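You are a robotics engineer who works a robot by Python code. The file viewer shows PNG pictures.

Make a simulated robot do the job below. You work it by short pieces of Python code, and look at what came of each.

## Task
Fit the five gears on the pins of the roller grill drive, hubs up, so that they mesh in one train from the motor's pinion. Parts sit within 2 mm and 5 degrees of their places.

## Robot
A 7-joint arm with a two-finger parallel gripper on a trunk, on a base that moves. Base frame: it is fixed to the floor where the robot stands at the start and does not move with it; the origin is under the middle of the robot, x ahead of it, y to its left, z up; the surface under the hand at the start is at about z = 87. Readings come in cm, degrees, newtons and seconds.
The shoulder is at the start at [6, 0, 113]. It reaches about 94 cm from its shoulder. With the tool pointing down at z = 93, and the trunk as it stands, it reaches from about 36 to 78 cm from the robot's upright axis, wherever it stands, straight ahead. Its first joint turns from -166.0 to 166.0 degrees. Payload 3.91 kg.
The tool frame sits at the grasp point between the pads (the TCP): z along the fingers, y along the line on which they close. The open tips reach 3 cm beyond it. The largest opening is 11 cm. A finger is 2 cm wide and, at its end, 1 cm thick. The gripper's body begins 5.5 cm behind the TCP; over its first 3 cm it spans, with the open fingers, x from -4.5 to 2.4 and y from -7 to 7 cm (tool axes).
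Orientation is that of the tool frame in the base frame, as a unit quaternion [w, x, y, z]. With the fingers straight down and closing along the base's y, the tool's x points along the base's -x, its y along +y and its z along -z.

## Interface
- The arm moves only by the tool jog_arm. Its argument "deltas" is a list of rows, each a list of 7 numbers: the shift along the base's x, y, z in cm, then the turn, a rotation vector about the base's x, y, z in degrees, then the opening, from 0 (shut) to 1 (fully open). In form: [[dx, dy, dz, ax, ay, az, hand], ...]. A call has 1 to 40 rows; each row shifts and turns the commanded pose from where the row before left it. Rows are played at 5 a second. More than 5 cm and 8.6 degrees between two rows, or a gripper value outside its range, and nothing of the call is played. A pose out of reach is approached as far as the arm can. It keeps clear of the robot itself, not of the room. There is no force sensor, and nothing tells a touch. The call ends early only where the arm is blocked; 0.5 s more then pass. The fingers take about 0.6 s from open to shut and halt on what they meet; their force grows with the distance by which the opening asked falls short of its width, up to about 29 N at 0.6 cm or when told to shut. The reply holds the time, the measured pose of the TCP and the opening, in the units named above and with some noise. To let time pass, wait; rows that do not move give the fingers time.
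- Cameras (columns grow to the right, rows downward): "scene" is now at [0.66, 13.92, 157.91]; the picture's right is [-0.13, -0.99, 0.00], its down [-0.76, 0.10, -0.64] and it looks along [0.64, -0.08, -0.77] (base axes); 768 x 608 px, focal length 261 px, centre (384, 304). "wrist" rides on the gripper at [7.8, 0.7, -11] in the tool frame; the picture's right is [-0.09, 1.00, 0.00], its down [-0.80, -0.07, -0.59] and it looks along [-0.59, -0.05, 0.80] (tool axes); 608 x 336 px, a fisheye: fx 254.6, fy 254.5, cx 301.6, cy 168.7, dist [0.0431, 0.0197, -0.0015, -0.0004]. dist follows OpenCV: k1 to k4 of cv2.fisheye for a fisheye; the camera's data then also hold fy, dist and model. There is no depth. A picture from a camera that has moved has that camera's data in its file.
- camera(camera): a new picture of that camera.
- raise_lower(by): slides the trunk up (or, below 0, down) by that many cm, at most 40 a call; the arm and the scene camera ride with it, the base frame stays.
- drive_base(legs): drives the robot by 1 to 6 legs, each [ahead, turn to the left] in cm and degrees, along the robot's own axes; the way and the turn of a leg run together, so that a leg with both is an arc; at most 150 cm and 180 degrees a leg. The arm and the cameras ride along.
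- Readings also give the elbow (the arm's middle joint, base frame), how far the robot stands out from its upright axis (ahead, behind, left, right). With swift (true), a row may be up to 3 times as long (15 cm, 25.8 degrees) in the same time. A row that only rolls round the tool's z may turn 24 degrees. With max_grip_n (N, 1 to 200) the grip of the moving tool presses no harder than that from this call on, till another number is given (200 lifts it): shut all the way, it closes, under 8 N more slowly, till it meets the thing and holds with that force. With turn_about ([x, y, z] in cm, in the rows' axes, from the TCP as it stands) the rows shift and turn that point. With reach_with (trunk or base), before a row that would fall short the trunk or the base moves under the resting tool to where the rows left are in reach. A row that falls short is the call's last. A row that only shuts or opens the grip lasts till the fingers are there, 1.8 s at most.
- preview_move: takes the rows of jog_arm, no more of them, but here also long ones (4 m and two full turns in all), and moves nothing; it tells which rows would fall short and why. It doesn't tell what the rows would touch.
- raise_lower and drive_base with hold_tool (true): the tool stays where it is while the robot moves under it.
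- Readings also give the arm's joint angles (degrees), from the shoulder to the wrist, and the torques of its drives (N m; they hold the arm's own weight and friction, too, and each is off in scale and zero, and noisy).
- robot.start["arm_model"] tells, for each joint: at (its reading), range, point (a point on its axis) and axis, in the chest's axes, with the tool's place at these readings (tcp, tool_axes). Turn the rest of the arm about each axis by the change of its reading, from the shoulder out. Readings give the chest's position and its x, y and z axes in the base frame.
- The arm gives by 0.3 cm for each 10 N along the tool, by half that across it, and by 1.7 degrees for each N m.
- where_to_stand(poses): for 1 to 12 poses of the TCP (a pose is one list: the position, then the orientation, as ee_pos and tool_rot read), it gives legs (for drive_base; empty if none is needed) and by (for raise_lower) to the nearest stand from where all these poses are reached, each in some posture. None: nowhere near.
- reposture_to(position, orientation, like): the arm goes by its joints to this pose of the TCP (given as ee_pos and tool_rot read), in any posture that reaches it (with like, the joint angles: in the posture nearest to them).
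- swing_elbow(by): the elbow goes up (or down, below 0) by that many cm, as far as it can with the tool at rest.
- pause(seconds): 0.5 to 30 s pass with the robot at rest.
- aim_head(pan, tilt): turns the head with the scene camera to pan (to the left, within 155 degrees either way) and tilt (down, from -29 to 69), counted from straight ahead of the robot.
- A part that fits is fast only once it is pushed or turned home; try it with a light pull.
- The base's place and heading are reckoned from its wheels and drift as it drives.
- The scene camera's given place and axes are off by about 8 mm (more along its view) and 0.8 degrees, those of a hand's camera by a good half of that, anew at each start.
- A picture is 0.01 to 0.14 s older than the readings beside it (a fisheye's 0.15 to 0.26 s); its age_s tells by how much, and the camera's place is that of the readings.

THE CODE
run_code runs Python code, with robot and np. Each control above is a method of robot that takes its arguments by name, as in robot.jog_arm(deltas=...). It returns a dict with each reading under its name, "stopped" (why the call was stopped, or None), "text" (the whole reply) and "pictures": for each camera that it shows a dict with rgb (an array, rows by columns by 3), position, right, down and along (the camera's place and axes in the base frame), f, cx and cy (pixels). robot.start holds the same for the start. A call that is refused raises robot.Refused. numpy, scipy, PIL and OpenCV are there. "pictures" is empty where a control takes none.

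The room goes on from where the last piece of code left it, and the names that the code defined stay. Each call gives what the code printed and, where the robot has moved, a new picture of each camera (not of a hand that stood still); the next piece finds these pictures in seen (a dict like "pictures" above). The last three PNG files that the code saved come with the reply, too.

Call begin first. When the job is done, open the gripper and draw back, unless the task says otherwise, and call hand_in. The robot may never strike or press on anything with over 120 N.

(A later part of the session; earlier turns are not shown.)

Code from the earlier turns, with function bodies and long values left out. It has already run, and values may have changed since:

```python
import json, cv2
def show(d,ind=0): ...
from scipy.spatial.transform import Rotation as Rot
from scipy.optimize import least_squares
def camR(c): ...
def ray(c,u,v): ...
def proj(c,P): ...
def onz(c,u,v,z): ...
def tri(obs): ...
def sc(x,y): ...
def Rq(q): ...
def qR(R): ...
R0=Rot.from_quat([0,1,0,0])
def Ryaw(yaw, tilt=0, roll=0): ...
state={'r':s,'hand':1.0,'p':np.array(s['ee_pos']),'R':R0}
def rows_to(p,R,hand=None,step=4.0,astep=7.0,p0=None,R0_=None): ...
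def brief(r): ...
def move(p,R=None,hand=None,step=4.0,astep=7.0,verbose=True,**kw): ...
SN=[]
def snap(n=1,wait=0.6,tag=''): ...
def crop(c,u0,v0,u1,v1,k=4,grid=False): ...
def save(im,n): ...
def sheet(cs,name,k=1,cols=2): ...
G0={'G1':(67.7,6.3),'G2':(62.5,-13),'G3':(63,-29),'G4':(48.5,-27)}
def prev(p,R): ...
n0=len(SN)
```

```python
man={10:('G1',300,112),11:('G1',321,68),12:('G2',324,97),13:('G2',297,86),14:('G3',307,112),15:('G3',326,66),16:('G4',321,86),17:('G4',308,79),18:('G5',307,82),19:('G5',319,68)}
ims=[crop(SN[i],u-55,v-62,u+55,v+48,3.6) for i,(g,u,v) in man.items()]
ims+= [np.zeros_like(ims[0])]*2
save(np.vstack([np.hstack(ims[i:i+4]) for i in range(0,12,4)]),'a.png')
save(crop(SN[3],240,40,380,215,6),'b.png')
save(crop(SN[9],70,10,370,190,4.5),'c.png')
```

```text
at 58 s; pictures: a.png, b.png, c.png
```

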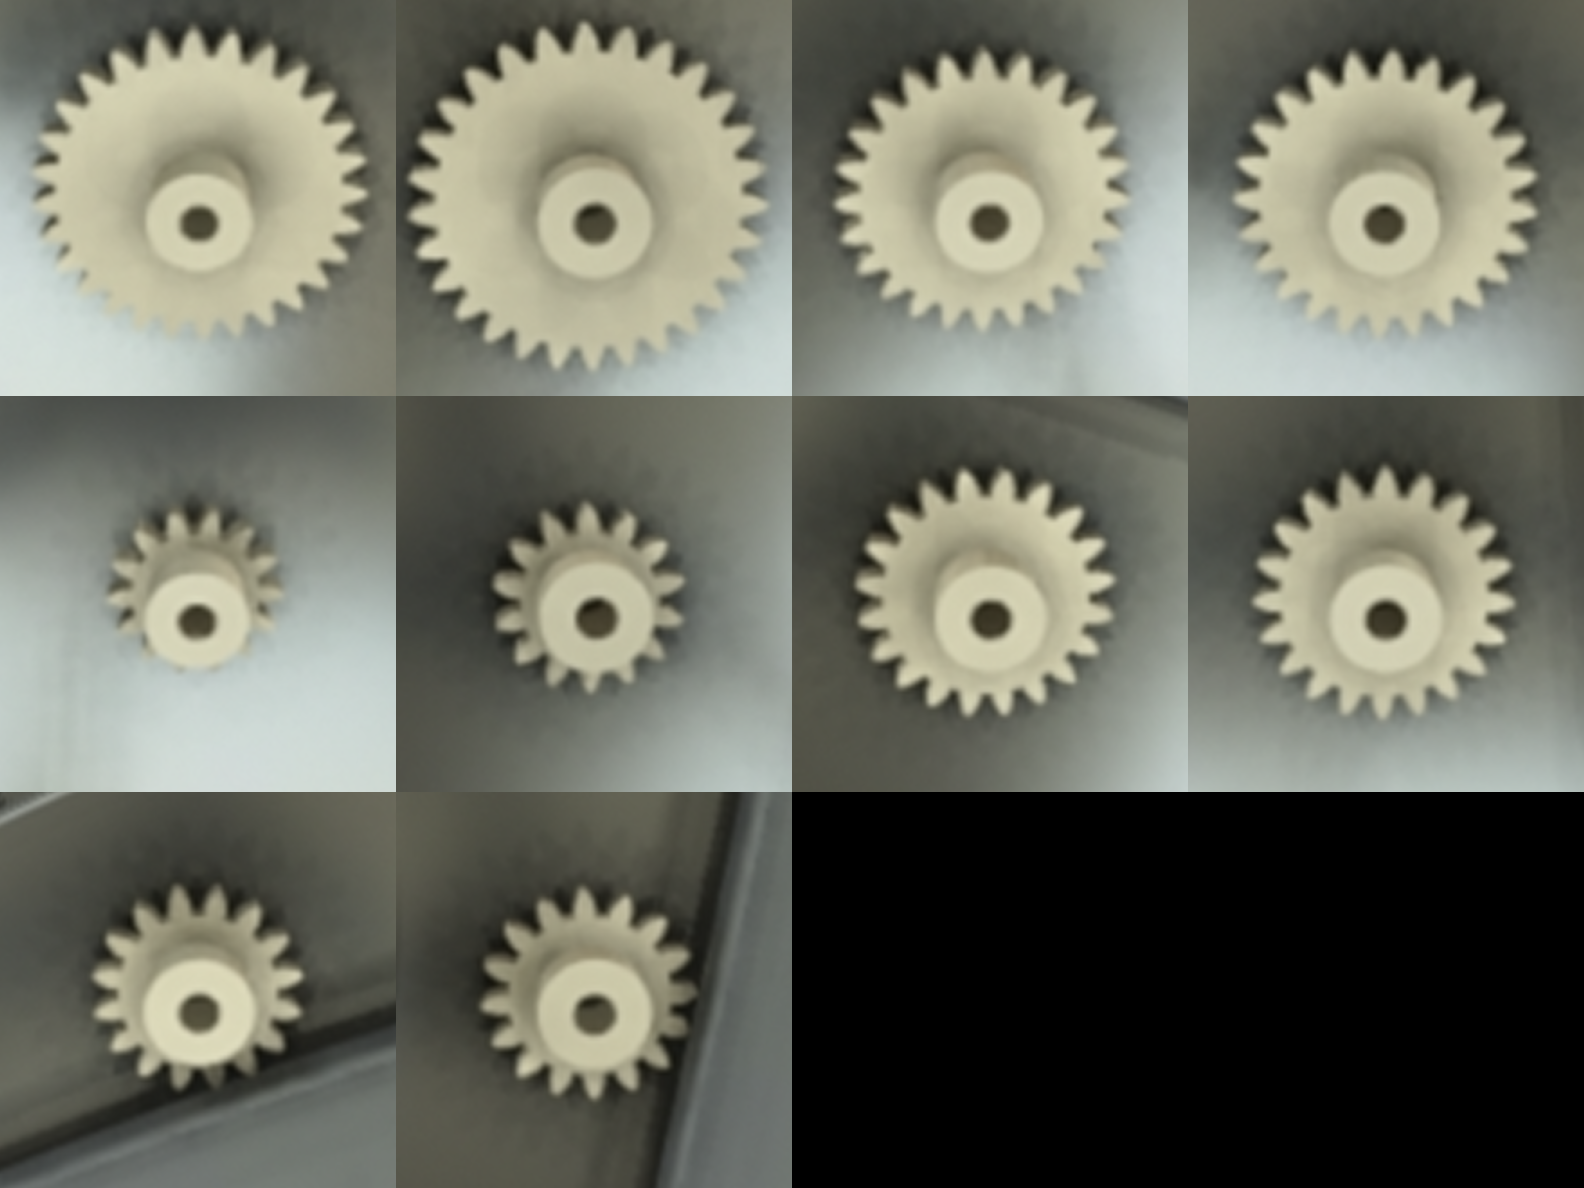

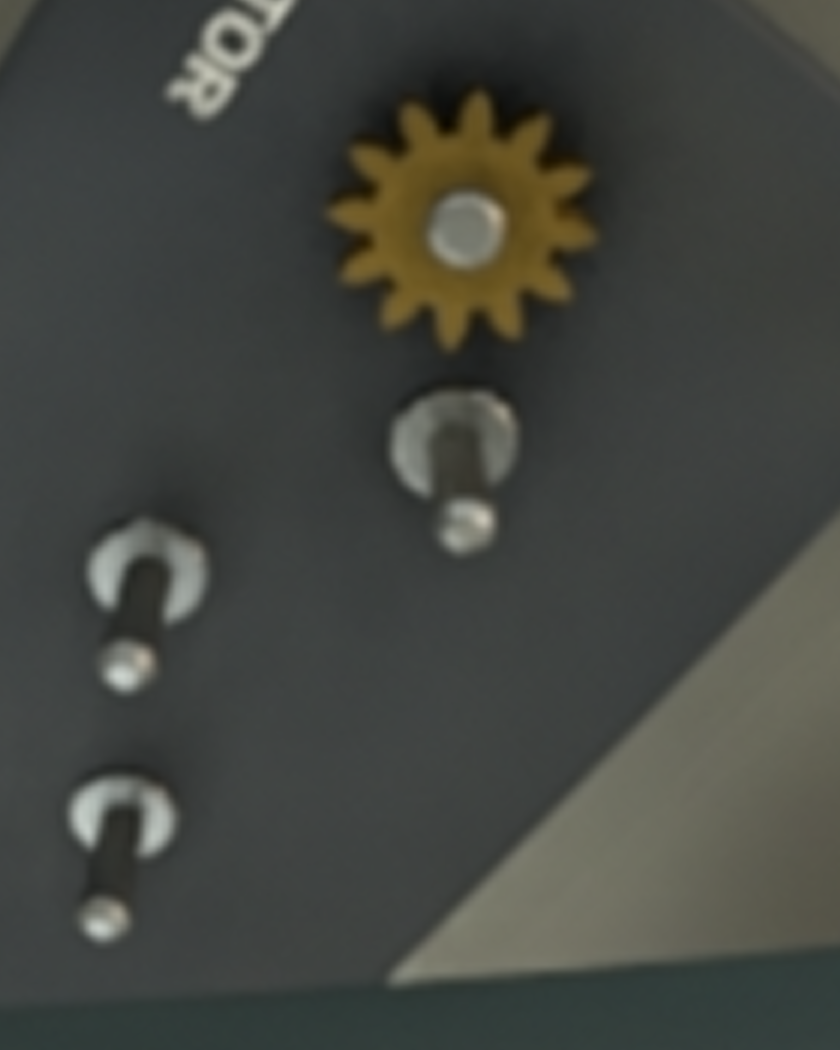

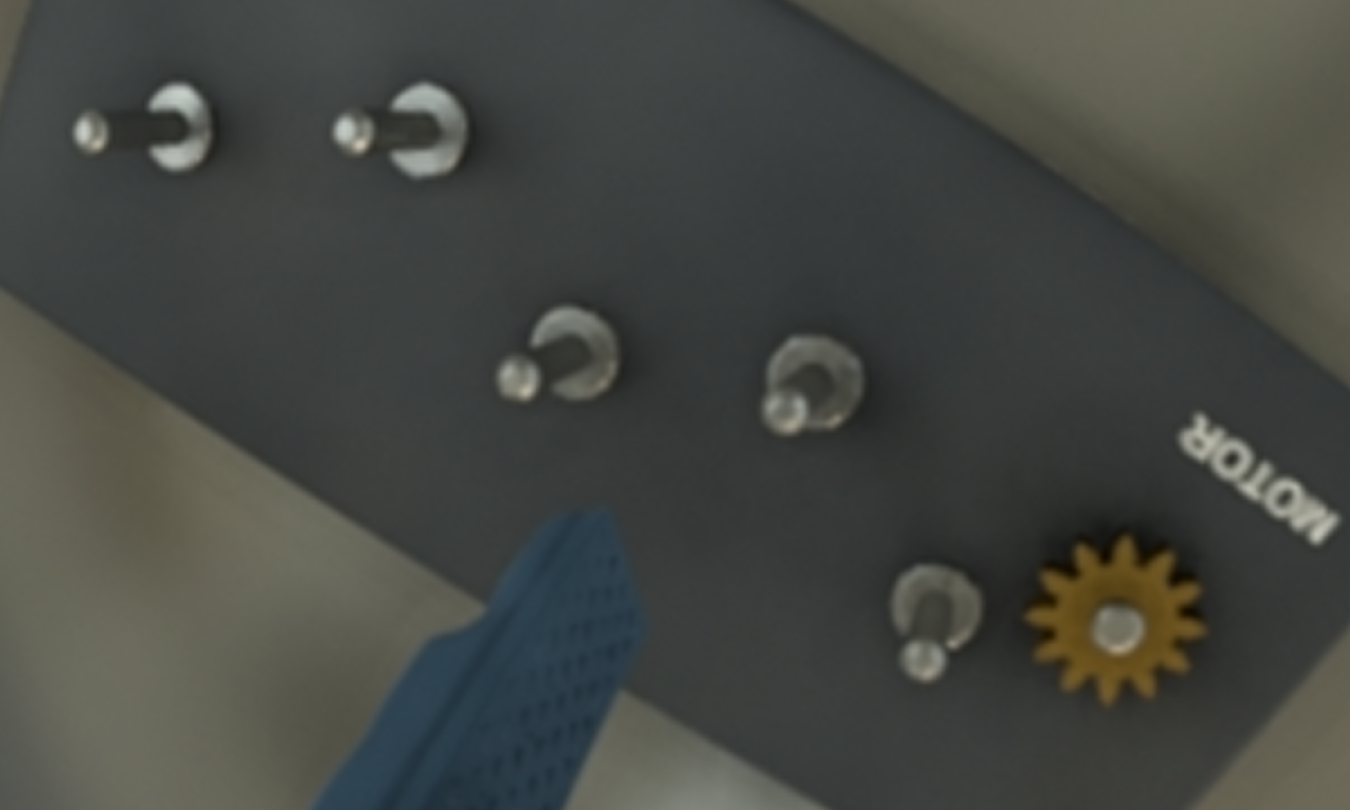

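```python
from scipy import ndimage as ndi
def gray(c): return c['img'].mean(2)
def blob(c,u,v,rad,dark=True,it=3):
    # centroid of a thresholded blob around (u,v), 6x upsampled
    k=6
    for _ in range(it):
        R=rad*1.7
        M=np.array([[1/k,0,u-R],[0,1/k,v-R]]); n=int(2*R*k)+1
        g=cv2.warpAffine(gray(c),M,(n,n),flags=cv2.INTER_CUBIC|cv2.WARP_INVERSE_MAP)
        yy,xx=np.mgrid[:n,:n]/k-R; rr=np.hypot(xx,yy)
        if dark:
            lo=np.median(g[rr<rad*.55]); hi=np.median(g[(rr>rad*1.35)&(rr<rad*1.7)]); m=g<(lo+hi)/2
        else:
            hi=np.percentile(g[rr<rad*.8],40); lo=np.percentile(g[(rr>rad*1.3)&(rr<rad*1.7)],40); m=g>(lo+0.4*(hi-lo))
        m&=rr<rad*1.45
        l,nl=ndi.label(m)
        if nl==0: return None
        sz=ndi.sum(rr<rad*.8,l,range(1,nl+1)); m=ndi.binary_fill_holes(l==1+np.argmax(sz))
        u,v=u+xx[m].mean(),v+yy[m].mean()
    return u,v,np.sqrt(m.sum()/np.pi)/k
PT={}
for g in ['G1','G2','G3','G4','G5']:
    o=[]
    for i,(gg,u,v) in man.items():
        if gg==g:
            b=blob(SN[i],u,v,5.5); o.append((SN[i],b[0],b[1]))
    PT[g],e=tri(o); print(g,PT[g],e)
m0={'M':(423.5,23.5),'P1':(409.5,59),'P2':(354,56),'P3':(320,98),'P4':(262,104),'P5':(233,150)}
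m9={'M':(70+1118/4.5,10+627/4.5),'P1':(70+924/4.5,10+660/4.5),'P2':(70+786/4.5,10+410/4.5),'P3':(70+518/4.5,10+378/4.5),'P4':(70+353/4.5,10+131/4.5),'P5':(70+91/4.5,10+131/4.5)}
for k in m0:
    PT[k],e=tri([(SN[0],*m0[k]),(SN[9],*m9[k])]); print(k,PT[k],e)
ims=[]
for c in SN[:10]:
    im=crop(c,0,0,608,230,1.3)
    for k,P in PT.items():
        u,v=proj(c,P)*1.3; cv2.circle(im,(int(round(u)),int(round(v))),1,(255,0,0),-1)
    ims.append(im)
save(np.vstack([np.hstack(ims[i:i+2]) for i in range(0,10,2)]),'a.png')
```

```text
G1 [69.25  7.01 87.33] [array([ 2.2, -1.6]), array([0.5, 2.9])]
G2 [ 64.6  -12.78  86.22] [array([-0.2, -0.3]), array([-0.1,  0.3])]
G3 [ 65.28 -28.59  86.77] [array([ 1.6, -1.1]), array([0.3, 2.1])]
G4 [ 49.98 -26.65  86.35] [array([-0.5, -0.8]), array([-0.5,  0.8])]
G5 [ 33.92 -12.68  85.63] [array([ 0. , -0.5]), array([0.4, 0.3])]
M [ 56.92  33.01 104.88] [array([0.9, 1.2]), array([ 0.7, -1.6])]
P1 [ 58.82  33.42 104.37] [array([0.6, 0.7]), array([ 0.3, -1.1])]
P2 [ 60.09  31.06 102.95] [array([1.1, 1.6]), array([ 1. , -2.1])]
P3 [ 63.39  30.38 102.16] [array([1.1, 1.4]), array([ 0.8, -2. ])]
P4 [ 65.31  27.07 101.47] [array([1.2, 1.8]), array([ 1.2, -2.4])]
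P5 [ 69.76  25.9  101.14] [array([1. , 1.4]), array([ 0.9, -2. ])]
at 58 s; pictures: a.png
```

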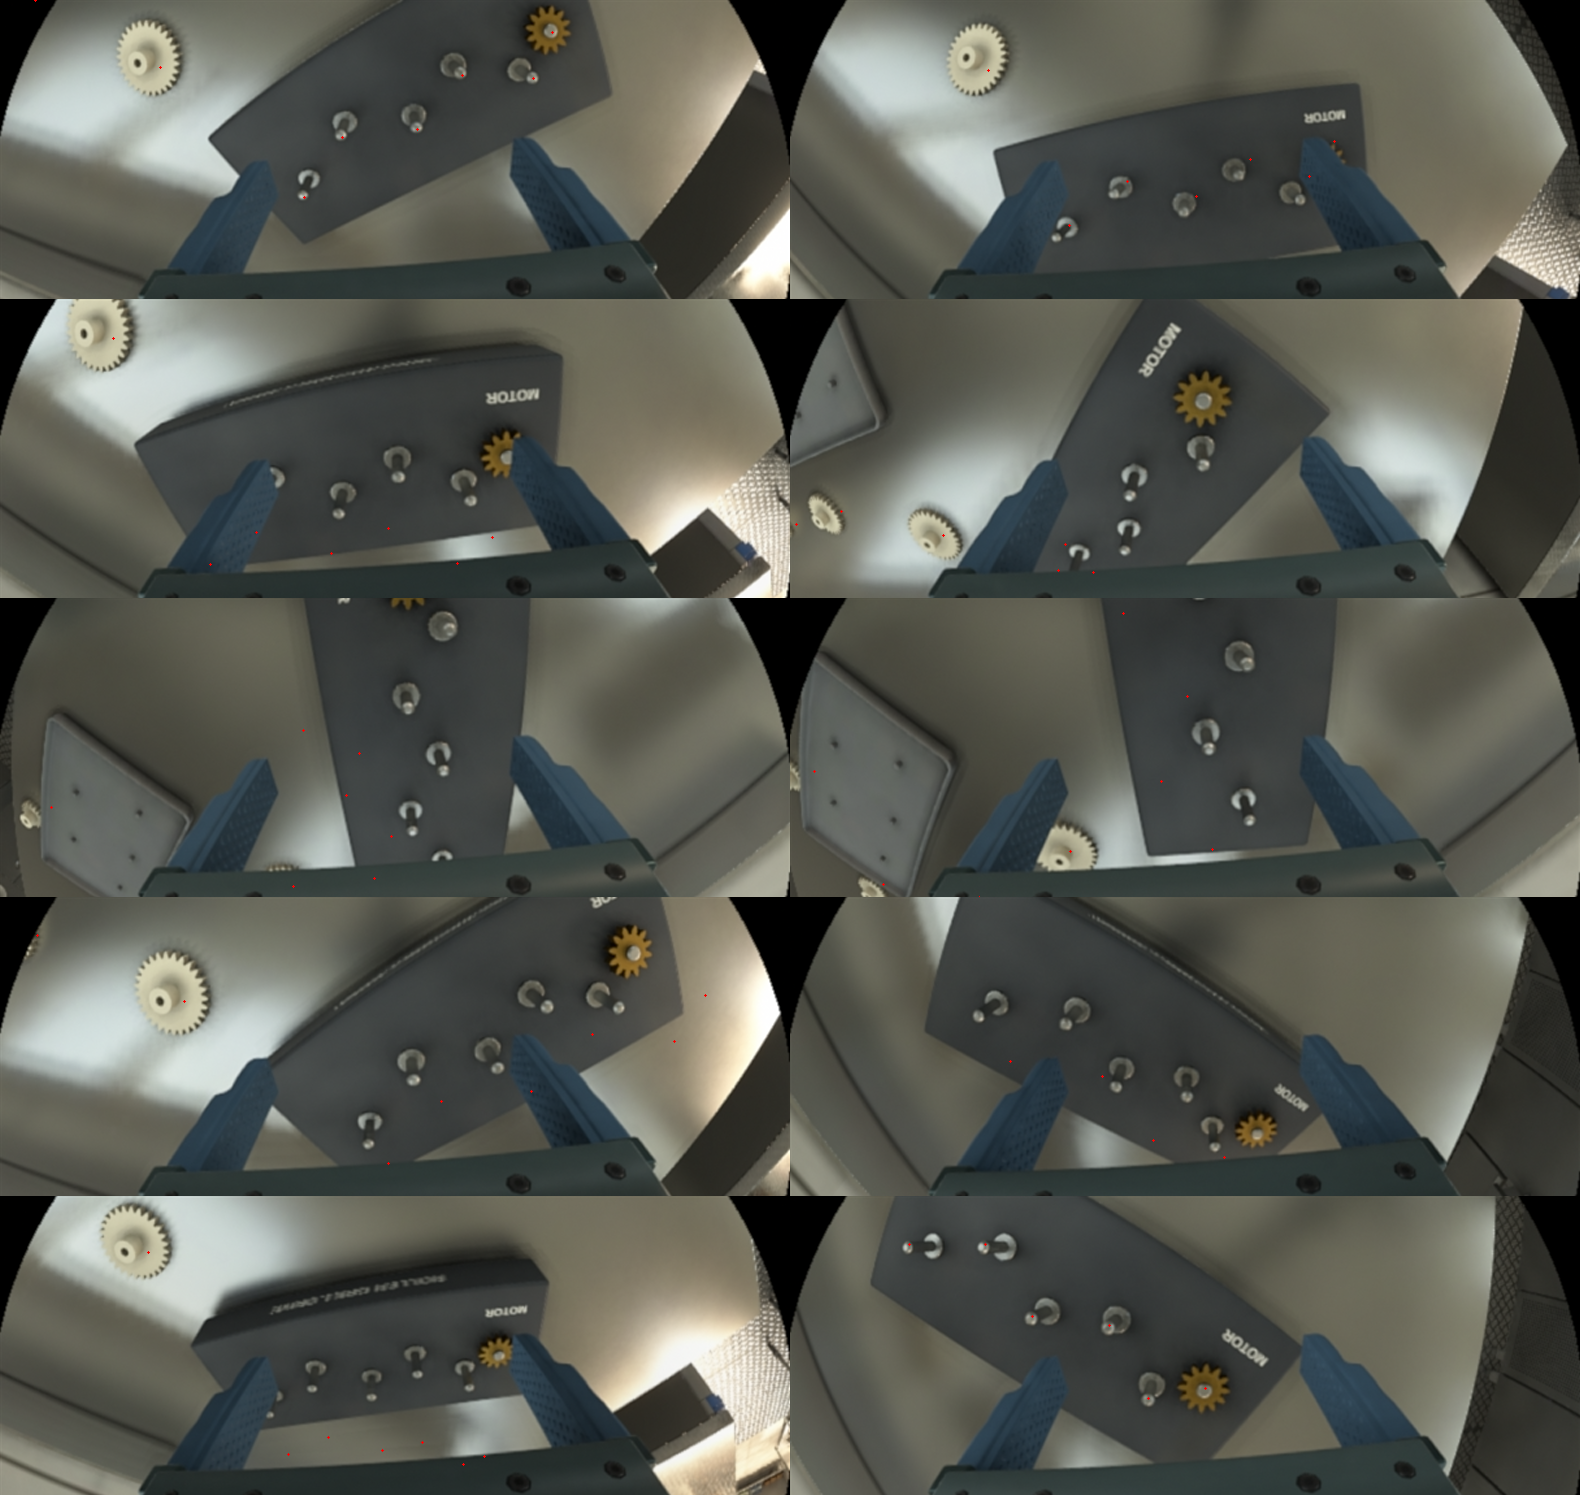

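```python
pk={0:dict(M=(551,30),P1=(532,77),P2=(460,73),P3=(416,127),P4=(341,135),P5=(303,195),G1=(137,63)),
1:dict(P1=(1299,199),P2=(1238,175),P3=(1184,211),P4=(1114,193),P5=(1056,237),G1=(966,57)),
2:dict(M=(507,457),P1=(471,500),P2=(398,477),P3=(339,513),G1=(84,333)),
3:dict(M=(1203,401),P1=(1203,463),P2=(1129,496),P3=(1124,549)),
4:dict(P1=(449,631),P2=(408,707),P3=(444,770),P4=(412,831)),
5:dict(P3=(1246,662),P4=(1208,749),P5=(1249,819),G1=(1059,861)),
6:dict(M=(633,953),P1=(618,1006),P2=(546,1006),P3=(497,1066),P4=(413,1079),P5=(368,1144),G1=(160,1000)),
7:dict(M=(1257,1134),P1=(1215,1146),P2=(1187,1095),P3=(1115,1085),P4=(1066,1024),P5=(979,1016)),
8:dict(M=(498,1355),P1=(468,1387),P2=(418,1374),P3=(372,1396),P4=(313,1388),G1=(124,1251))}
OBS=[]
for i,d in pk.items():
    for k,(u,v) in d.items(): OBS.append([i,k,(u-790*(i%2))/1.3,(v-299*(i//2))/1.3])
for k,(u,v) in m9.items(): OBS.append([9,k,u,v])
for i,(g,u,v) in man.items(): OBS.append([i,g,u,v])
OBS+=[[12,'G4',106,134],[13,'G3',100,71],[14,'G2',490,106],[10,'G2',71,12],[19,'G2',570,143],[14,'G1',584,151],[17,'G1',552,205]]
O2=[]
for i,k,u,v in OBS:
    c=SN[i]; P=PT[k] if k[0]=='G' else onz(c,u,v,94.5)
    dist=np.linalg.norm((P if k[0]!='G' else onz(c,u,v,89))-c['position'])
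    rad=255/dist*{'G':0.41,'P':0.38,'M':0.5}[k[0]]
    b=blob(c,u,v,rad,dark=k[0]=='G')
    if b is None or np.hypot(b[0]-u,b[1]-v)>2: print('bad',i,k,u,v,b); continue
    O2.append([i,k,b[0],b[1]])
def camfix(c,x):
    R=camR(c); U,_,Vt=np.linalg.svd(R); R=U@Vt
    d=dict(c); Rn=R@Rot.from_rotvec(x[3:6],degrees=True).as_matrix()
    d['position']=np.array(c['position'])+R@x[:3]; d['right'],d['down'],d['along']=Rn.T
    if len(x)>6: d['f']=c['f']*(1+x[6]); d['fy']=c['fy']*(1+x[6])
    return d
def bundle(O,nx=6,verbose=True):
    ks=sorted({o[1] for o in O}); P0=[tri([(SN[i],u,v) for i,kk,u,v in O if kk==k])[0] for k in ks]
    def f(z):
        x=z[:nx];P=z[nx:].reshape(-1,3); cs={i:camfix(SN[i],x) for i in {o[0] for o in O}}
        return np.concatenate([proj(cs[i],P[ks.index(k)])-[u,v] for i,k,u,v in O])
    r=least_squares(f,np.r_[np.zeros(nx),np.ravel(P0)],loss='soft_l1',f_scale=0.5)
    res=f(r.x).reshape(-1,2); cov=np.linalg.inv(r.jac.T@r.jac)*np.mean(res**2); sd=np.sqrt(np.diag(cov))
    if verbose:
        print('x',np.round(r.x[:nx],3),'sd',sd[:nx],'rms',np.sqrt(np.mean(res**2)))
        for j,k in enumerate(ks): print(k,r.x[nx+3*j:nx+3*j+3],sd[nx+3*j:nx+3*j+3])
    return r.x[:nx],{k:r.x[nx+3*j:nx+3*j+3] for j,k in enumerate(ks)},res
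X,PT,res=bundle(O2)
for i in range(len(SN)): print(i,[(o[1],np.round(e,1).tolist()) for o,e in zip(O2,res) if o[0]==i])
ks=['M','P1','P2','P3','P4','P5']
print([np.linalg.norm((PT[a]-PT[b])[:2]) for a,b in zip(ks,ks[1:])])
```

```text
x [ 0.03  0.16  0.93 -1.09  0.2   0.41] sd [0.04 0.1  0.1  0.2  0.1  0.07] rms 0.6002143410012776
G1 [69.25  6.9  89.56] [0.04 0.04 0.13]
G2 [ 64.24 -12.62  89.48] [0.04 0.03 0.14]
G3 [ 65.09 -28.71  89.39] [0.05 0.06 0.17]
G4 [ 49.87 -26.57  89.4 ] [0.04 0.05 0.14]
G5 [ 33.67 -12.56  89.61] [0.07 0.06 0.34]
M [56.69 38.41 93.76] [0.03 0.04 0.15]
P1 [60.18 38.04 95.19] [0.03 0.05 0.13]
P2 [61.9  33.34 95.13] [0.03 0.03 0.13]
P3 [66.46 32.06 95.25] [0.05 0.04 0.13]
P4 [68.66 27.26 95.28] [0.05 0.03 0.14]
P5 [74.43 25.71 95.34] [0.1  0.04 0.15]
0 [('M', [-0.3, 0.3]), ('P1', [-0.4, 0.2]), ('P2', [-0.7, 0.8]), ('P3', [-0.7, 0.6]), ('P4', [-1.1, 0.3]), ('P5', [-0.6, 0.1]), ('G1', [-0.9, -0.1])]
1 [('P1', [0.4, 0.5]), ('P2', [0.3, 0.9]), ('P3', [0.6, 0.6]), ('P4', [0.3, 0.3]), ('P5', [1.0, -0.3]), ('G1', [0.4, -0.3])]
2 [('M', [1.0, -0.2]), ('P1', [-0.3, -0.3]), ('P2', [-0.3, 0.1]), ('P3', [-0.4, -0.1]), ('G1', [-0.8, -0.3])]
3 [('M', [-0.1, -0.1]), ('P1', [-1.2, 0.3]), ('P2', [-0.3, -0.6]), ('P3', [-0.8, -0.6])]
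4 [('P1', [0.3, -0.6]), ('P2', [-0.5, 0.1]), ('P3', [-0.7, -0.2]), ('P4', [-0.8, -0.6])]
5 [('P3', [1.1, 1.1]), ('P4', [0.4, 1.0]), ('P5', [0.4, 0.6]), ('G1', [0.7, -0.9])]
6 [('M', [0.3, -0.0]), ('P1', [0.2, -0.2]), ('P2', [0.1, -0.1]), ('P3', [0.5, -0.2]), ('P4', [0.2, -0.2]), ('P5', [0.3, -0.4]), ('G1', [-0.0, -0.8])]
7 [('M', [-0.7, -1.7]), ('P1', [-0.4, -1.2]), ('P2', [-0.3, -0.9]), ('P3', [-0.1, -0.4]), ('P4', [-0.3, -0.2]), ('P5', [-0.7, 0.1])]
8 [('M', [-0.0, 0.7]), ('P1', [0.3, 0.7]), ('P2', [0.6, 0.8]), ('P3', [0.9, 1.0]), ('P4', [1.2, 1.1]), ('G1', [0.6, 1.0])]
9 [('M', [0.1, 0.0]), ('P1', [0.7, 0.0]), ('P2', [0.6, 0.6]), ('P3', [1.1, 0.1]), ('P4', [0.7, -0.3]), ('P5', [0.4, -0.1])]
10 [('G1', [-0.8, -0.0]), ('G2', [-1.9, 0.3])]
11 [('G1', [0.6, 0.1])]
12 [('G2', [0.2, -0.1]), ('G4', [-0.1, 0.3])]
13 [('G2', [0.2, -1.0]), ('G3', [0.0, -0.1])]
14 [('G3', [-0.5, 0.8]), ('G2', [-0.0, 0.5]), ('G1', [0.1, 0.4])]
15 [('G3', [-0.1, -0.7])]
16 [('G4', [0.2, -0.6])]
17 [('G4', [-0.3, -0.1]), ('G1', [0.2, -0.9])]
18 [('G5', [-0.2, 0.5])]
19 [('G5', [-0.2, -0.5]), ('G2', [-0.5, -1.1])]
[np.float64(3.5128338834749404), np.float64(5.002745266348649), np.float64(4.74132043990368), np.float64(5.2723672371452945), np.float64(5.982337994040381)]
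at 58 s; pictures: none, as the robot has not moved
```

```python
def CF(c): return camfix(c,X)
def samp(c,P,img=None):
    uv=proj(c,P).astype(np.float32); img=c['img'] if img is None else img
    sh=uv.shape[:-1]
    if uv.ndim==2: uv=uv[None]
    o=cv2.remap(np.asarray(img,np.float32),uv[...,0],uv[...,1],cv2.INTER_CUBIC,borderMode=cv2.BORDER_CONSTANT)
    return o.reshape(sh+o.shape[2:])
def ortho(c,cx,cy,z,half,ppc=50):
    # top view: +x up, +y left
    n=int(2*half*ppc); a=(np.arange(n)-n/2)/ppc
    P=np.stack([cx-a[:,None]+0*a[None],cy-a[None]+0*a[:,None],np.full((n,n),z)],-1)
    return np.clip(samp(c,P),0,255).astype(np.uint8)
def ring(c,ctr,z,r,n=720,img=None):
    t=np.arange(n)*2*np.pi/n
    return t,samp(c,np.stack([ctr[0]+r*np.cos(t),ctr[1]+r*np.sin(t),np.full(n,z)],-1),img)
NT={'G1':28,'G2':24,'G3':14,'G4':20,'G5':16}
ims=[]
for i,(g,u,v) in man.items():
    c=CF(SN[i]); b=blob(c,u,v,5.5); ctr=onz(c,b[0],b[1],89.5)
    best=[]
    for z in np.arange(87.2,88.8,0.1):
        t,y=ring(c,ctr,z,NT[g]*.125,img=gray(c)); F=np.abs(np.fft.rfft(y)); k=8+np.argmax(F[8:50]); best.append((F[k],z,k))
    print(i,g,ctr,'hole r',b[2]/255*np.linalg.norm(ctr-c['position']),max(best))
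    im=ortho(c,ctr[0],ctr[1],88.0,4,45); cv2.circle(im,(180,180),int(45*(NT[g]+2)*.125),(255,0,0),1); ims.append(im)
ims+= [np.zeros_like(ims[0])]*2
save(np.vstack([np.hstack(ims[i:i+4]) for i in range(0,12,4)]),'a.png')
```

```text
10 G1 [69.26  6.96 89.5 ] hole r 0.38242406047833905 (np.float32(17724.047), np.float64(88.09999999999995), np.int64(28))
11 G1 [69.23  6.86 89.5 ] hole r 0.40837002618178214 (np.float32(21369.453), np.float64(88.09999999999995), np.int64(28))
12 G2 [ 64.22 -12.62  89.5 ] hole r 0.3890999369011037 (np.float32(19749.35), np.float64(88.09999999999995), np.int64(24))
13 G2 [ 64.31 -12.61  89.5 ] hole r 0.4026005344316029 (np.float32(20534.65), np.float64(88.09999999999995), np.int64(24))
14 G3 [ 64.97 -28.67  89.5 ] hole r 0.38069273259799263 (np.float32(12236.468), np.float64(87.69999999999997), np.int64(13))
15 G3 [ 65.1  -28.73  89.5 ] hole r 0.41102754322655005 (np.float32(21972.982), np.float64(88.09999999999995), np.int64(14))
16 G4 [ 49.86 -26.59  89.5 ] hole r 0.3949466980761646 (np.float32(27880.068), np.float64(88.09999999999995), np.int64(20))
17 G4 [ 49.85 -26.55  89.5 ] hole r 0.4027374055666443 (np.float32(24847.957), np.float64(88.09999999999995), np.int64(20))
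18 G5 [ 33.67 -12.54  89.5 ] hole r 0.3987918572569273 (np.float32(23762.92), np.float64(88.09999999999995), np.int64(16))
19 G5 [ 33.7  -12.62  89.5 ] hole r 0.41475331188063586 (np.float32(24096.176), np.float64(88.09999999999995), np.int64(16))
at 58 s; pictures: a.png
```

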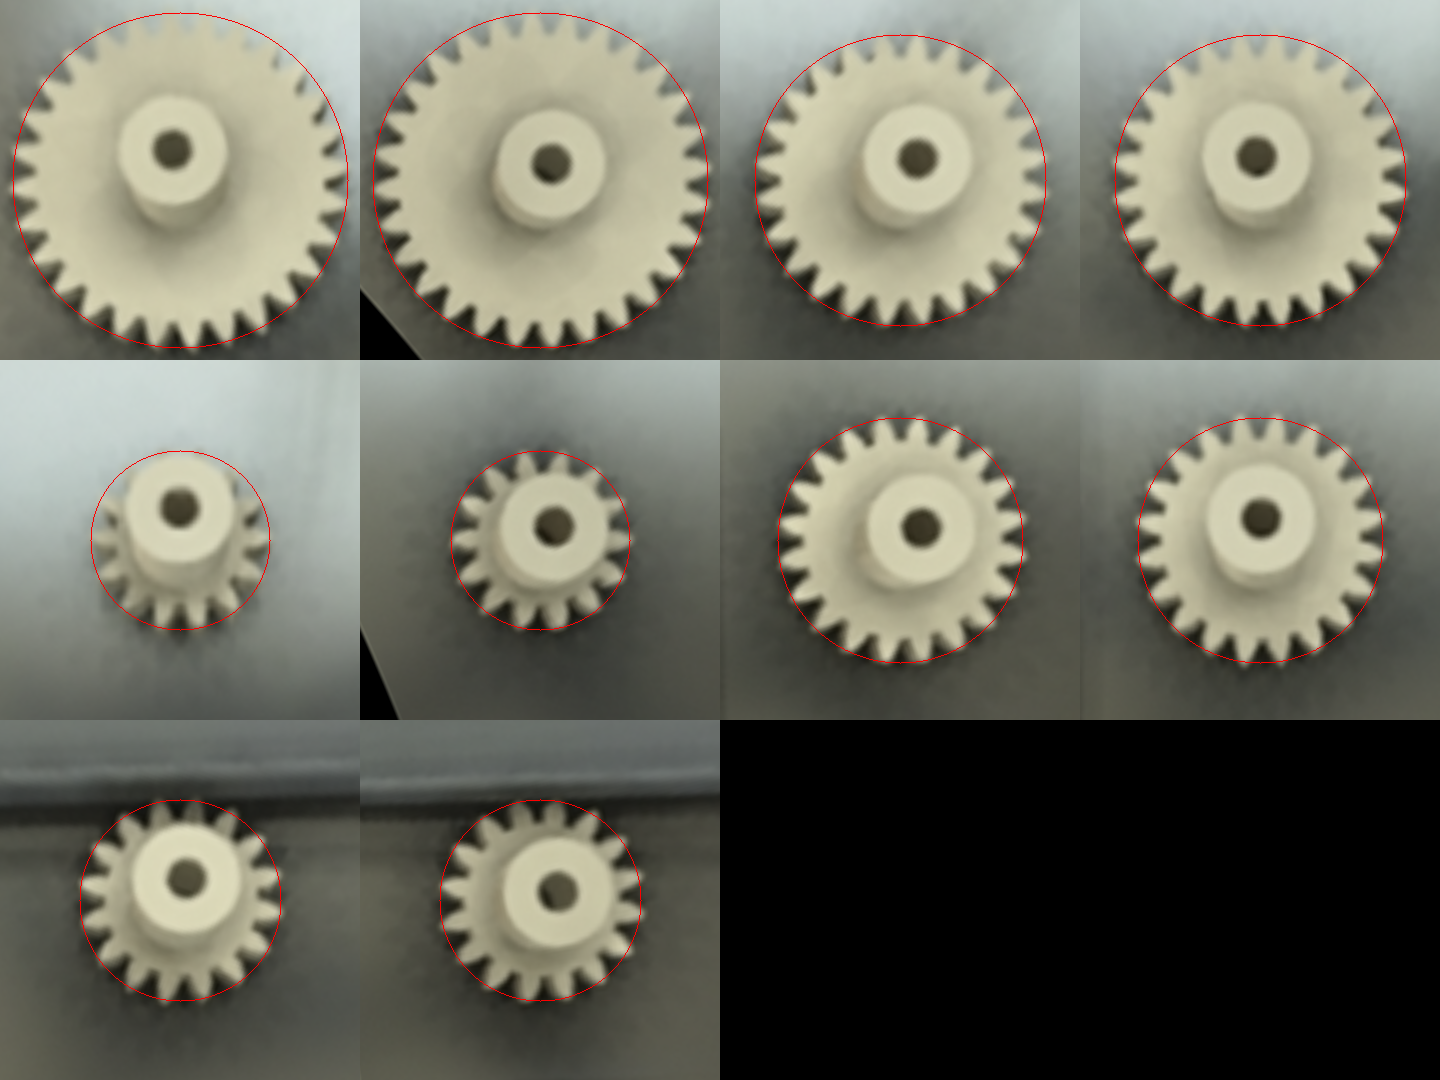

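```python
c=SN[13]; Rt=Rq(c['q'])
def draw_tool(c,cam,im,u0,v0,k,col):
    Rt=Rq(c['q']); w=c['w']/2
    for sy in(-1,1):
        pts=[(1,sy*w,-3),(1,sy*w,3),(-1,sy*w,3),(-1,sy*w,-3)]
        uv=(proj(cam,c['ee']+Rt.apply(pts))-[u0,v0])*k
        cv2.polylines(im,[np.round(uv).astype(np.int32)],False,col,1)
        pts=[(1,sy*w,3),(1,sy*(w+1),3)]
        uv=(proj(cam,c['ee']+Rt.apply(pts))-[u0,v0])*k
        cv2.polylines(im,[np.round(uv).astype(np.int32)],False,col,1)
im=crop(c,120,80,500,230,4); draw_tool(c,c,im,120,80,4,(255,0,0)); draw_tool(c,CF(c),im,120,80,4,(0,255,0)); save(im,'a.png')
print('cam in tool',Rt.inv().apply(CF(c)['position']-c['ee']),Rt.inv().apply(c['position']-c['ee']))
ims=[]
for i in [0,3,6,9,7,2]:
    c=CF(SN[i]); row=[]
    for k in ks:
        im=ortho(c,PT[k][0],PT[k][1],92.3 if k!='M' else 93.2,2.0,60); cv2.circle(im,(120,120),int(60*(0.9 if k!='M' else 1.75)),(255,0,0),1); row.append(im)
    ims.append(np.hstack(row))
save(np.vstack(ims),'b.png')
```

```text
cam in tool [  7.08   0.73 -10.53] [  7.76   0.76 -11.17]
at 58 s; pictures: a.png, b.png
```

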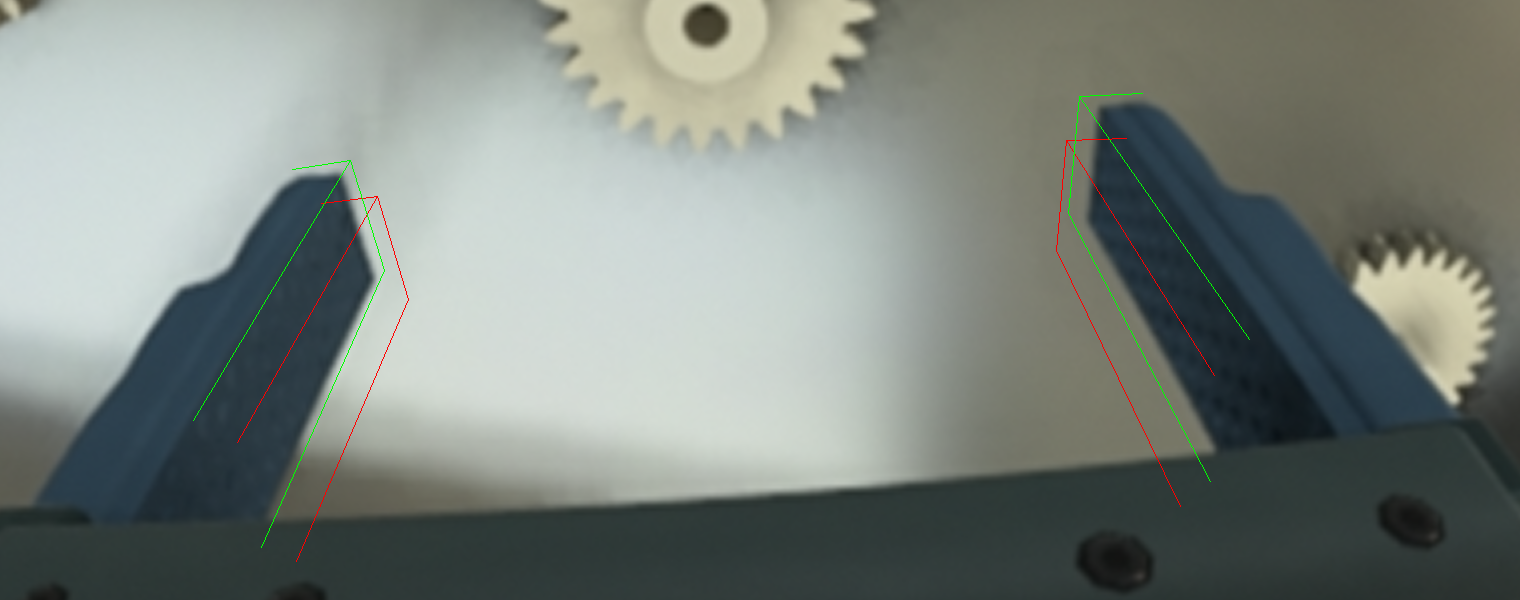

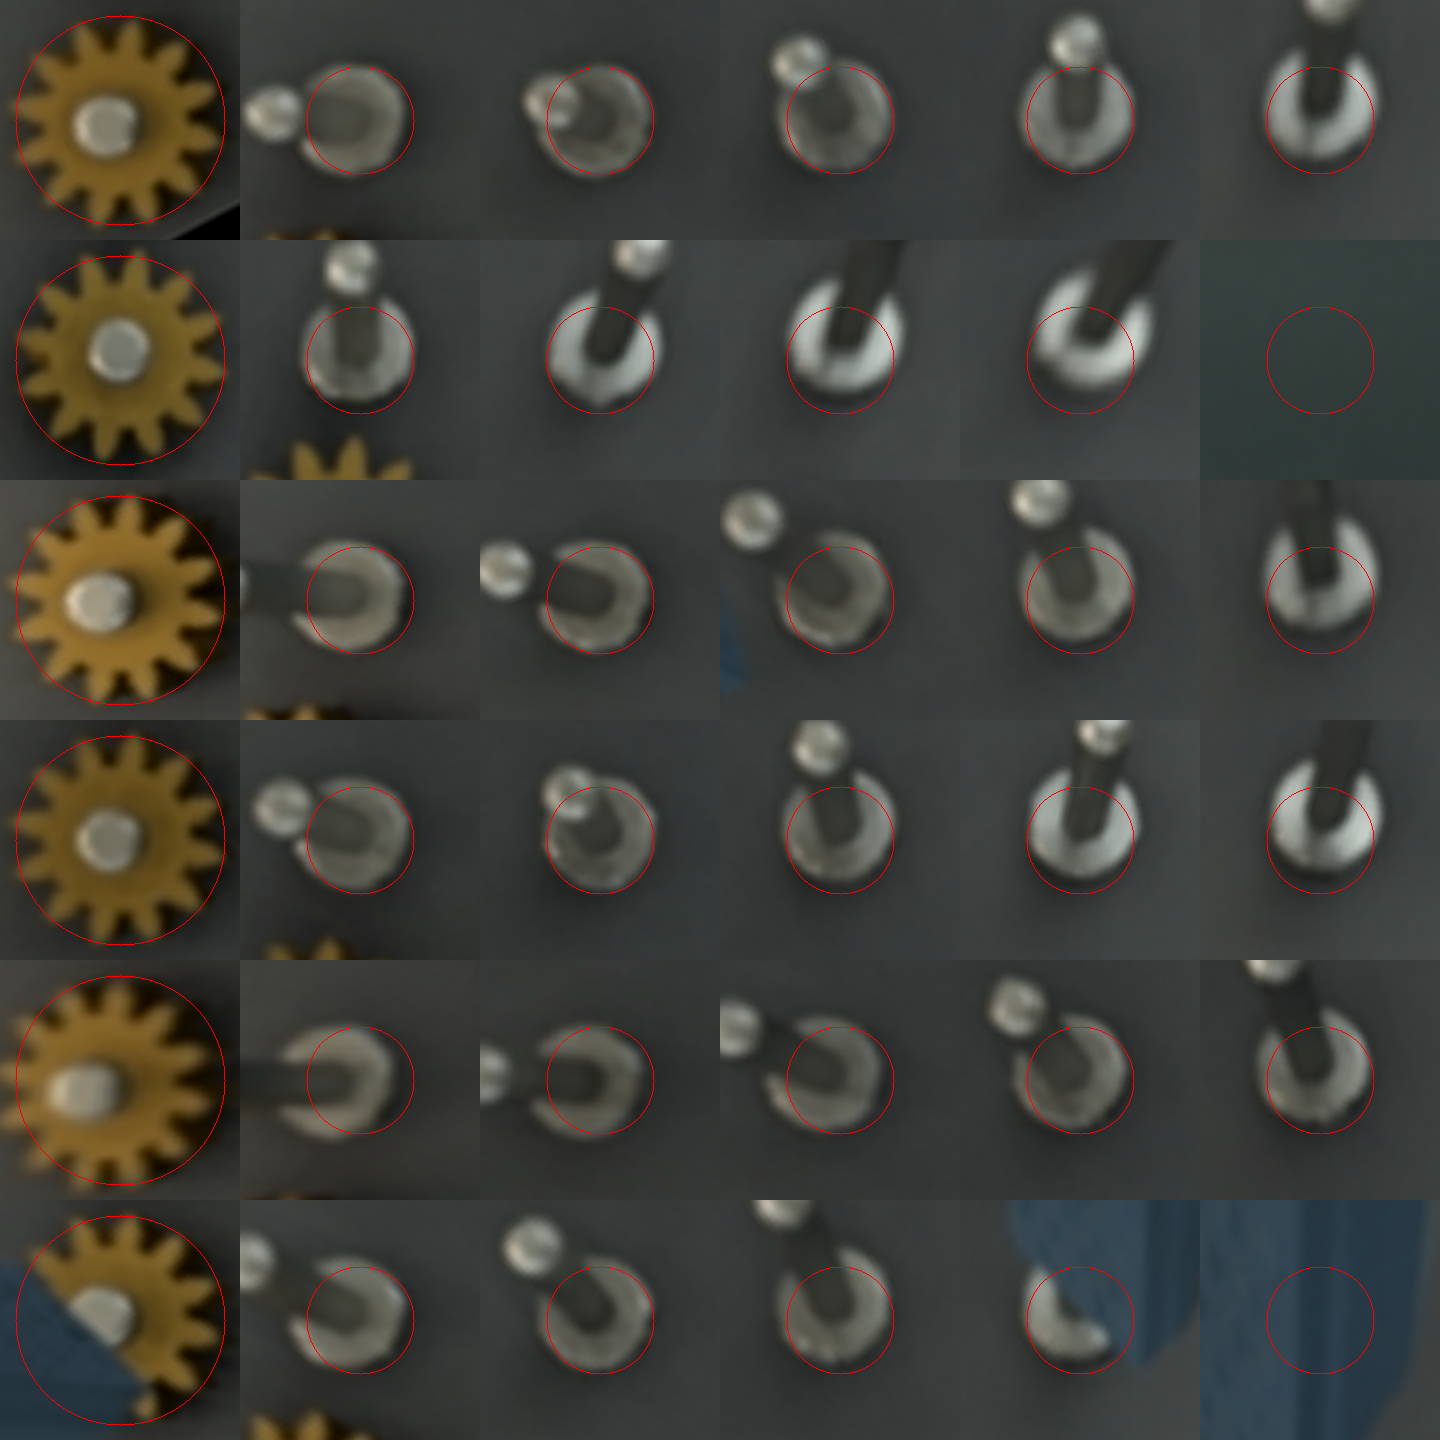

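```python
c=SN[13]
tips={( 1,-1):(204.75,123.75),(-1,-1):(213.5,150),(1,1):(394.75,106.75),(-1,1):(392,134.25)}
def toolcam(c,X):
    d=camfix(c,X); Rt=Rq(c['q']); e=dict(d)
    e['position']=Rt.inv().apply(d['position']-c['ee']); e['right'],e['down'],e['along']=Rt.inv().apply(np.array([d['right'],d['down'],d['along']]))
    return e
tc=toolcam(c,X)
def f(z): return np.concatenate([proj(tc,[z[0]+sx*z[3],z[1]+sy*5.485,z[2]])-uv for (sx,sy),uv in tips.items()])
r=least_squares(f,[0,0,3,1]); print(r.x,r.fun)
# camera-in-tool consistency across snaps
print(np.std([toolcam(c,np.zeros(6))['position'] for c in SN],0),np.std([toolcam(c,np.zeros(6))['along'] for c in SN],0)*57)
def bundle2(O,nx=6,sp=0.04,sa=0.12,spx=0.3,usetips=False):
    ks=sorted({o[1] for o in O}); P0=[PT[k] if k in PT else tri([(CF(SN[i]),u,v) for i,kk,u,v in O if kk==k])[0] for k in ks]; vs=sorted({o[0] for o in O}); nk=3*len(ks)
    byv={i:([ks.index(o[1]) for o in O if o[0]==i],np.array([o[2:] for o in O if o[0]==i])) for i in vs}
    def f(z):
        x=z[:nx];P=z[nx:nx+nk].reshape(-1,3);E=z[nx+nk:].reshape(-1,6);out=[]
        for j,i in enumerate(vs):
            xx=x.copy(); xx[:6]+=E[j]
            out.append(((proj(camfix(SN[i],xx),P[byv[i][0]])-byv[i][1])/spx).ravel())
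        out.append((E/[sp,sp,sp,sa,sa,sa]).ravel())
        if usetips:
            tc=toolcam(SN[13],x); out.append(np.concatenate([proj(tc,[sx*1,sy*5.485,3])-uv for (sx,sy),uv in tips.items()])/1.0)
        return np.concatenate(out)
    r=least_squares(f,np.r_[X[:6],np.zeros(nx-6),np.ravel(P0),np.zeros(6*len(vs))])
    sd=np.sqrt(np.diag(np.linalg.inv(r.jac.T@r.jac)))
    print('x',np.round(r.x[:nx],3).tolist(),'sd',sd[:nx],'rms px',np.sqrt(np.mean(r.fun[:2*len(O)]**2))*spx,'cost',r.cost)
    P={k:r.x[nx+3*j:nx+3*j+3] for j,k in enumerate(ks)}
    for j,k in enumerate(ks): print(k,P[k],sd[nx+3*j:nx+3*j+3])
    return r.x[:nx],P,dict(zip(vs,r.x[nx+nk:].reshape(-1,6)))
for ut in (False,True):
    x,P,E=bundle2(O2,6,usetips=ut); print([round(np.linalg.norm((P[a]-P[b])[:2]),3) for a,b in zip(ks,ks[1:])],toolcam(c,x)['position'])
print(np.array(list(E.values())))
```

```text
[0.19 0.08 2.33 0.92] [ 0.12 -0.18 -0.2  -0.48  0.12  0.15 -0.09  0.5 ]
[0.1  0.1  0.09] [0.05 0.09 0.04]
x [-0.006, 0.375, 0.965, -0.442, 0.284, 0.396] sd [0.03 0.09 0.13 0.12 0.08 0.06] rms px 0.15959046238472102 cost 36.93554116534961
G1 [69.26  6.87 89.54] [0.04 0.04 0.16]
G2 [ 64.26 -12.62  89.5 ] [0.03 0.04 0.16]
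G3 [ 65.07 -28.71  89.43] [0.05 0.04 0.18]
G4 [ 49.89 -26.58  89.34] [0.04 0.04 0.17]
G5 [ 33.62 -12.54  89.72] [0.07 0.07 0.35]
M [56.63 38.37 93.8 ] [0.03 0.04 0.15]
P1 [60.14 38.05 95.14] [0.03 0.04 0.15]
P2 [61.86 33.33 95.1 ] [0.03 0.03 0.15]
P3 [66.47 32.07 95.13] [0.03 0.03 0.15]
P4 [68.7  27.27 95.15] [0.04 0.03 0.15]
P5 [74.53 25.7  95.17] [0.06 0.03 0.16]
[np.float64(3.527), np.float64(5.02), np.float64(4.788), np.float64(5.289), np.float64(6.037)] [  6.89   0.67 -10.62]
x [-0.037, 0.118, 1.383, -0.394, 0.29, 0.422] sd [0.03 0.04 0.05 0.11 0.08 0.05] rms px 0.16384257625240928 cost 49.40380074978928
G1 [69.28  6.85 89.04] [0.04 0.03 0.07]
G2 [ 64.27 -12.66  89.  ] [0.03 0.04 0.07]
G3 [ 65.08 -28.74  88.94] [0.05 0.04 0.1 ]
G4 [ 49.9  -26.61  88.84] [0.04 0.04 0.1 ]
G5 [ 33.59 -12.56  89.32] [0.07 0.07 0.33]
M [56.66 38.31 93.36] [0.03 0.04 0.08]
P1 [60.16 38.   94.69] [0.03 0.04 0.07]
P2 [61.87 33.29 94.66] [0.03 0.03 0.07]
P3 [66.47 32.03 94.68] [0.03 0.03 0.07]
P4 [68.69 27.24 94.71] [0.04 0.03 0.07]
P5 [74.5  25.68 94.72] [0.06 0.03 0.09]
[np.float64(3.516), np.float64(5.006), np.float64(4.776), np.float64(5.274), np.float64(6.023)] [  6.85   0.64 -10.13]
[[-0.04  0.02 -0.   -0.05 -0.08 -0.06]
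 [ 0.02  0.08  0.04 -0.29  0.11  0.03]
 [-0.01 -0.01 -0.05  0.06  0.06 -0.01]
 [-0.04 -0.01  0.03  0.05 -0.11  0.04]
 [-0.01 -0.   -0.01  0.05 -0.07  0.03]
 [ 0.04  0.03 -0.   -0.08  0.07  0.04]
 [ 0.01 -0.03 -0.01  0.05  0.01 -0.06]
 [ 0.01 -0.03 -0.03  0.15 -0.01 -0.05]
 [ 0.03  0.02  0.01 -0.07  0.05  0.02]
 [ 0.05  0.01  0.05 -0.07  0.14  0.13]
 [-0.03 -0.   -0.02  0.04 -0.12 -0.06]
 [ 0.03  0.01  0.   -0.02  0.08  0.03]
 [ 0.02  0.01 -0.01 -0.03  0.04  0.  ]
 [ 0.   -0.03 -0.01  0.1   0.   -0.01]
 [-0.02  0.02  0.   -0.07 -0.04  0.02]
 [-0.   -0.02 -0.01  0.06  0.   -0.01]
 [ 0.03 -0.02 -0.01  0.07  0.07  0.02]
 [-0.02 -0.01 -0.01  0.03  0.02 -0.04]
 [-0.    0.    0.   -0.   -0.   -0.  ]
 [-0.01 -0.02  0.01  0.05 -0.07 -0.08]]
at 58 s; pictures: none, as the robot has not moved
```

```python
tcs=[toolcam(c,np.zeros(6)) for c in SN]
for c,t in zip(SN,tcs): print(c['id'],t['position'],(Rot.from_matrix(camR(t))*Rot.from_matrix(camR(tcs[0])).inv()).as_rotvec(degrees=True))
pm=np.mean([t['position'] for t in tcs],0); Rm=Rot.from_matrix([camR(t) for t in tcs]).mean(); print(pm,Rm.as_matrix().T)
def toolcam0(X):
    e={k:SN[0][k] for k in ('f','fy','cx','cy','dist','model')}; e['position']=pm; e['right'],e['down'],e['along']=Rm.as_matrix().T
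    return camfix(e,X)
X,PT,E=bundle2(O2,6)
tc=toolcam0(X); print(tc['position'])
def f(z): return np.concatenate([proj(tc,[z[0]+sx*z[3],z[1]+sy*5.485,z[2]])-uv for (sx,sy),uv in tips.items()])
r=least_squares(f,[0,0,3,1]); print(r.x,r.fun)
def toolpose(c):
    # tool pose implied by the camera's stated pose
    R=Rot.from_matrix(camR(c))*Rm.inv(); return np.array(c['position'])-R.apply(pm),R
for c in SN: 
    p,R=toolpose(c); print(c['id'],p,c['ee'],(R*R0.inv()).as_euler('ZYX',degrees=True))
```

```text
0 [  7.8    0.87 -11.26] [0. 0. 0.]
1 [  8.1    0.7  -11.07] [ 0.   -0.16 -0.02]
2 [  7.81   0.74 -11.13] [ 0.05 -0.03 -0.06]
3 [  7.85   0.77 -11.15] [ 0.03 -0.09 -0.1 ]
4 [  7.8    0.68 -11.09] [ 0.08 -0.15 -0.18]
5 [  7.89   0.54 -11.08] [ 0.07 -0.01 -0.26]
6 [  7.71   0.76 -11.18] [-0.13  0.03 -0.07]
7 [  7.82   0.85 -11.13] [-0.03 -0.17 -0.16]
8 [  7.89   0.7  -11.17] [-0.01  0.03  0.09]
9 [  7.79   0.7  -11.23] [-0.12 -0.04 -0.23]
10 [  7.85   0.8  -11.1 ] [-0.13 -0.17 -0.21]
11 [  7.76   0.75 -11.08] [ 0.1  -0.02  0.08]
12 [  7.91   0.57 -11.08] [-0.09 -0.13 -0.04]
13 [  7.76   0.76 -11.17] [-0.15 -0.05 -0.04]
14 [  7.63   0.62 -11.32] [-0.17  0.01 -0.16]
15 [  7.73   0.76 -10.99] [-0.04 -0.05 -0.03]
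16 [  7.78   0.58 -11.01] [-0.11 -0.13  0.03]
17 [  7.96   0.71 -11.28] [-0.19 -0.11  0.03]
18 [  7.9    0.65 -11.18] [-0.16 -0.04  0.02]
19 [  7.79   0.48 -11.27] [-0.2  -0.02 -0.06]
[  7.83   0.7  -11.15] [[-0.09  1.    0.  ]
 [-0.8  -0.07 -0.59]
 [-0.59 -0.05  0.8 ]]
x [-0.006, 0.375, 0.965, -0.442, 0.284, 0.396] sd [0.03 0.09 0.13 0.12 0.08 0.06] rms px 0.15959046238472102 cost 36.93554116534961
G1 [69.26  6.87 89.54] [0.04 0.04 0.16]
G2 [ 64.26 -12.62  89.5 ] [0.03 0.04 0.16]
G3 [ 65.07 -28.71  89.43] [0.05 0.04 0.18]
G4 [ 49.89 -26.58  89.34] [0.04 0.04 0.17]
G5 [ 33.62 -12.54  89.72] [0.07 0.07 0.35]
M [56.63 38.37 93.8 ] [0.03 0.04 0.15]
P1 [60.14 38.05 95.14] [0.03 0.04 0.15]
P2 [61.86 33.33 95.1 ] [0.03 0.03 0.15]
P3 [66.47 32.07 95.13] [0.03 0.03 0.15]
P4 [68.7  27.27 95.15] [0.04 0.03 0.15]
P5 [74.53 25.7  95.17] [0.06 0.03 0.16]
[  6.96   0.62 -10.6 ]
[ 0.2  -0.01  2.33  0.91] [ 0.19 -0.33 -0.3  -0.56  0.09  0.26 -0.05  0.61]
0 [ 65.78  29.93 106.07] [ 65.83  29.79 105.97] [24.75 -0.12  0.25]
1 [ 63.64  29.79 106.07] [ 63.81  29.99 106.04] [44.74 20.1  -0.11]
2 [ 59.81  31.03 102.08] [ 59.82  31.01 102.1 ] [45.02 -0.18 -0.2 ]
3 [ 57.85  37.   102.06] [ 57.86  36.95 102.06] [ 0.03 -0.14 -0.32]
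4 [ 61.85  31.95 103.13] [ 61.84  32.01 103.18] [-39.77  -0.08  -0.14]
5 [ 66.67  26.9  101.99] [ 66.83  26.98 102.07] [-39.69   0.06  -0.13]
6 [ 65.8   25.04 102.09] [ 65.74  24.94 102.07] [19.92 -0.12 -0.08]
7 [ 61.78  28.07 103.05] [ 61.94  28.04 103.05] [89.85 -0.19 -0.11]
8 [ 55.84  24.88 106.08] [ 55.88  24.96 106.09] [ 44.87 -15.03   0.19]
9 [ 57.84  34.89 102.17] [ 57.88  34.85 102.1 ] [89.93 10.08  0.23]
10 [68.39  6.72 96.48] [68.44  6.59 96.51] [19.95  0.03 -0.02]
11 [69.68  4.04 96.49] [69.64  4.08 96.56] [-45.18  -0.21  -0.17]
12 [ 63.   -13.92  96.54] [ 63.14 -13.88  96.6 ] [-47.83  -0.02   0.14]
13 [ 65.29 -12.15  96.69] [ 65.25 -12.24  96.67] [16.99 -0.08 -0.04]
14 [ 63.85 -29.16  96.71] [ 63.67 -29.12  96.55] [ 3.08 -0.27  0.1 ]
15 [ 64.4  -31.88  96.55] [ 64.31 -31.82  96.71] [-62.14  -0.08   0.04]
16 [ 48.8  -28.17  96.34] [ 48.89 -28.07  96.47] [-67.67  -0.01  -0.27]
17 [ 51.38 -27.33  96.63] [ 51.5  -27.36  96.49] [-2.39 -0.04  0.01]
18 [ 34.82 -13.5   96.69] [ 34.91 -13.48  96.67] [-15.04  -0.13  -0.23]
19 [ 32.77 -15.25  96.68] [ 32.95 -15.17  96.57] [-75.06  -0.11   0.12]
at 58 s; pictures: none, as the robot has not moved
```

```python
cmds=[([66,30,106],Ryaw(25)),([64,30,106],Ryaw(45,20)),([60,31,102],Ryaw(45,0)),([58,37,102],Ryaw(0,0)),([62,32,103],Ryaw(-40,0)),([67,27,102],Ryaw(-40,0)),([66,25,102],Ryaw(20,0)),([62,28,103],Ryaw(90,0)),([56,25,106],Ryaw(45,-15)),([58,35,102],Ryaw(90,10))]
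for g,(x,y) in G0.items():
    a=np.degrees(np.arctan2(y,x-6))
    yaws=[a+30,a-35] if g in('G1','G3') else [a-35,a+30]
    if g=='G1': yaws=[20,-45]
    for k,yw in enumerate(yaws):
        d=np.array([np.cos(np.radians(yw)),np.sin(np.radians(yw))])*(1.0 if k==0 else 3.0)
        cmds.append(([x+d[0],y+d[1],96.5],Ryaw(yw)))
cmds+=[([35,-13.5,96.5],Ryaw(-15)),([33,-15,96.5],Ryaw(-75))]
for c,(p,R) in zip(SN,cmds): c['cp']=np.array(p,float); c['cR']=R
_snap=snap
def snap(n=3,wait=0.6,tag=''):
    c=_snap(n,wait,tag); c['cp']=state['p'].copy(); c['cR']=state['R']; return c
def grip(h,**kw):
    r=robot.jog_arm(deltas=[[0,0,0,0,0,0,h]],**kw); state['hand']=h; state['r']=r; brief(r); return r
move([36,-15,101],Ryaw(-60))
move([58,-18,101],Ryaw(-10))
n0=len(SN)
for h in (1.0,0.6,0.3,0.2):
    grip(h); snap(3,tag='fing')
save(np.vstack([crop(c,170,90,430,170,5) for c in SN[n0:]]),'a.png'); print([c['w'] for c in SN[n0:]])
```

```text
t 59.0 pos [35.74, -15.15, 101.01] ypr [-60.    -0.1    0.06] w 10.97 stop None q [-18.6, 18.3, -50.7, 135.8, 25.1, 34.8, 8.4]
t 61.0 pos [57.9, -18.25, 101.1] ypr [-9.87 -0.14 -0.33] w 10.97 stop None q [-1.4, 40.2, -29.8, 93.4, 23.5, 52.6, -27.1]
t 61.4 pos [57.83, -18.1, 101.01] ypr [-9.98 -0.26 -0.32] w 10.97 stop None q [-1.4, 40.2, -29.8, 93.5, 23.6, 52.4, -27.1]
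t 62.5 pos [57.84, -18.1, 101.0] ypr [-9.98 -0.26 -0.32] w 6.61 stop None q [-1.4, 40.2, -29.8, 93.5, 23.6, 52.4, -27.0]
t 63.7 pos [57.85, -18.1, 100.99] ypr [-9.98 -0.26 -0.32] w 3.31 stop None q [-1.4, 40.2, -29.8, 93.5, 23.6, 52.4, -27.0]
t 64.9 pos [57.86, -18.1, 101.02] ypr [-9.98 -0.26 -0.32] w 2.21 stop None q [-1.4, 40.2, -29.8, 93.5, 23.6, 52.4, -27.0]
[10.97, 6.61, 3.31, 2.21]
at 66 s; pictures: scene, wrist, a.png
```

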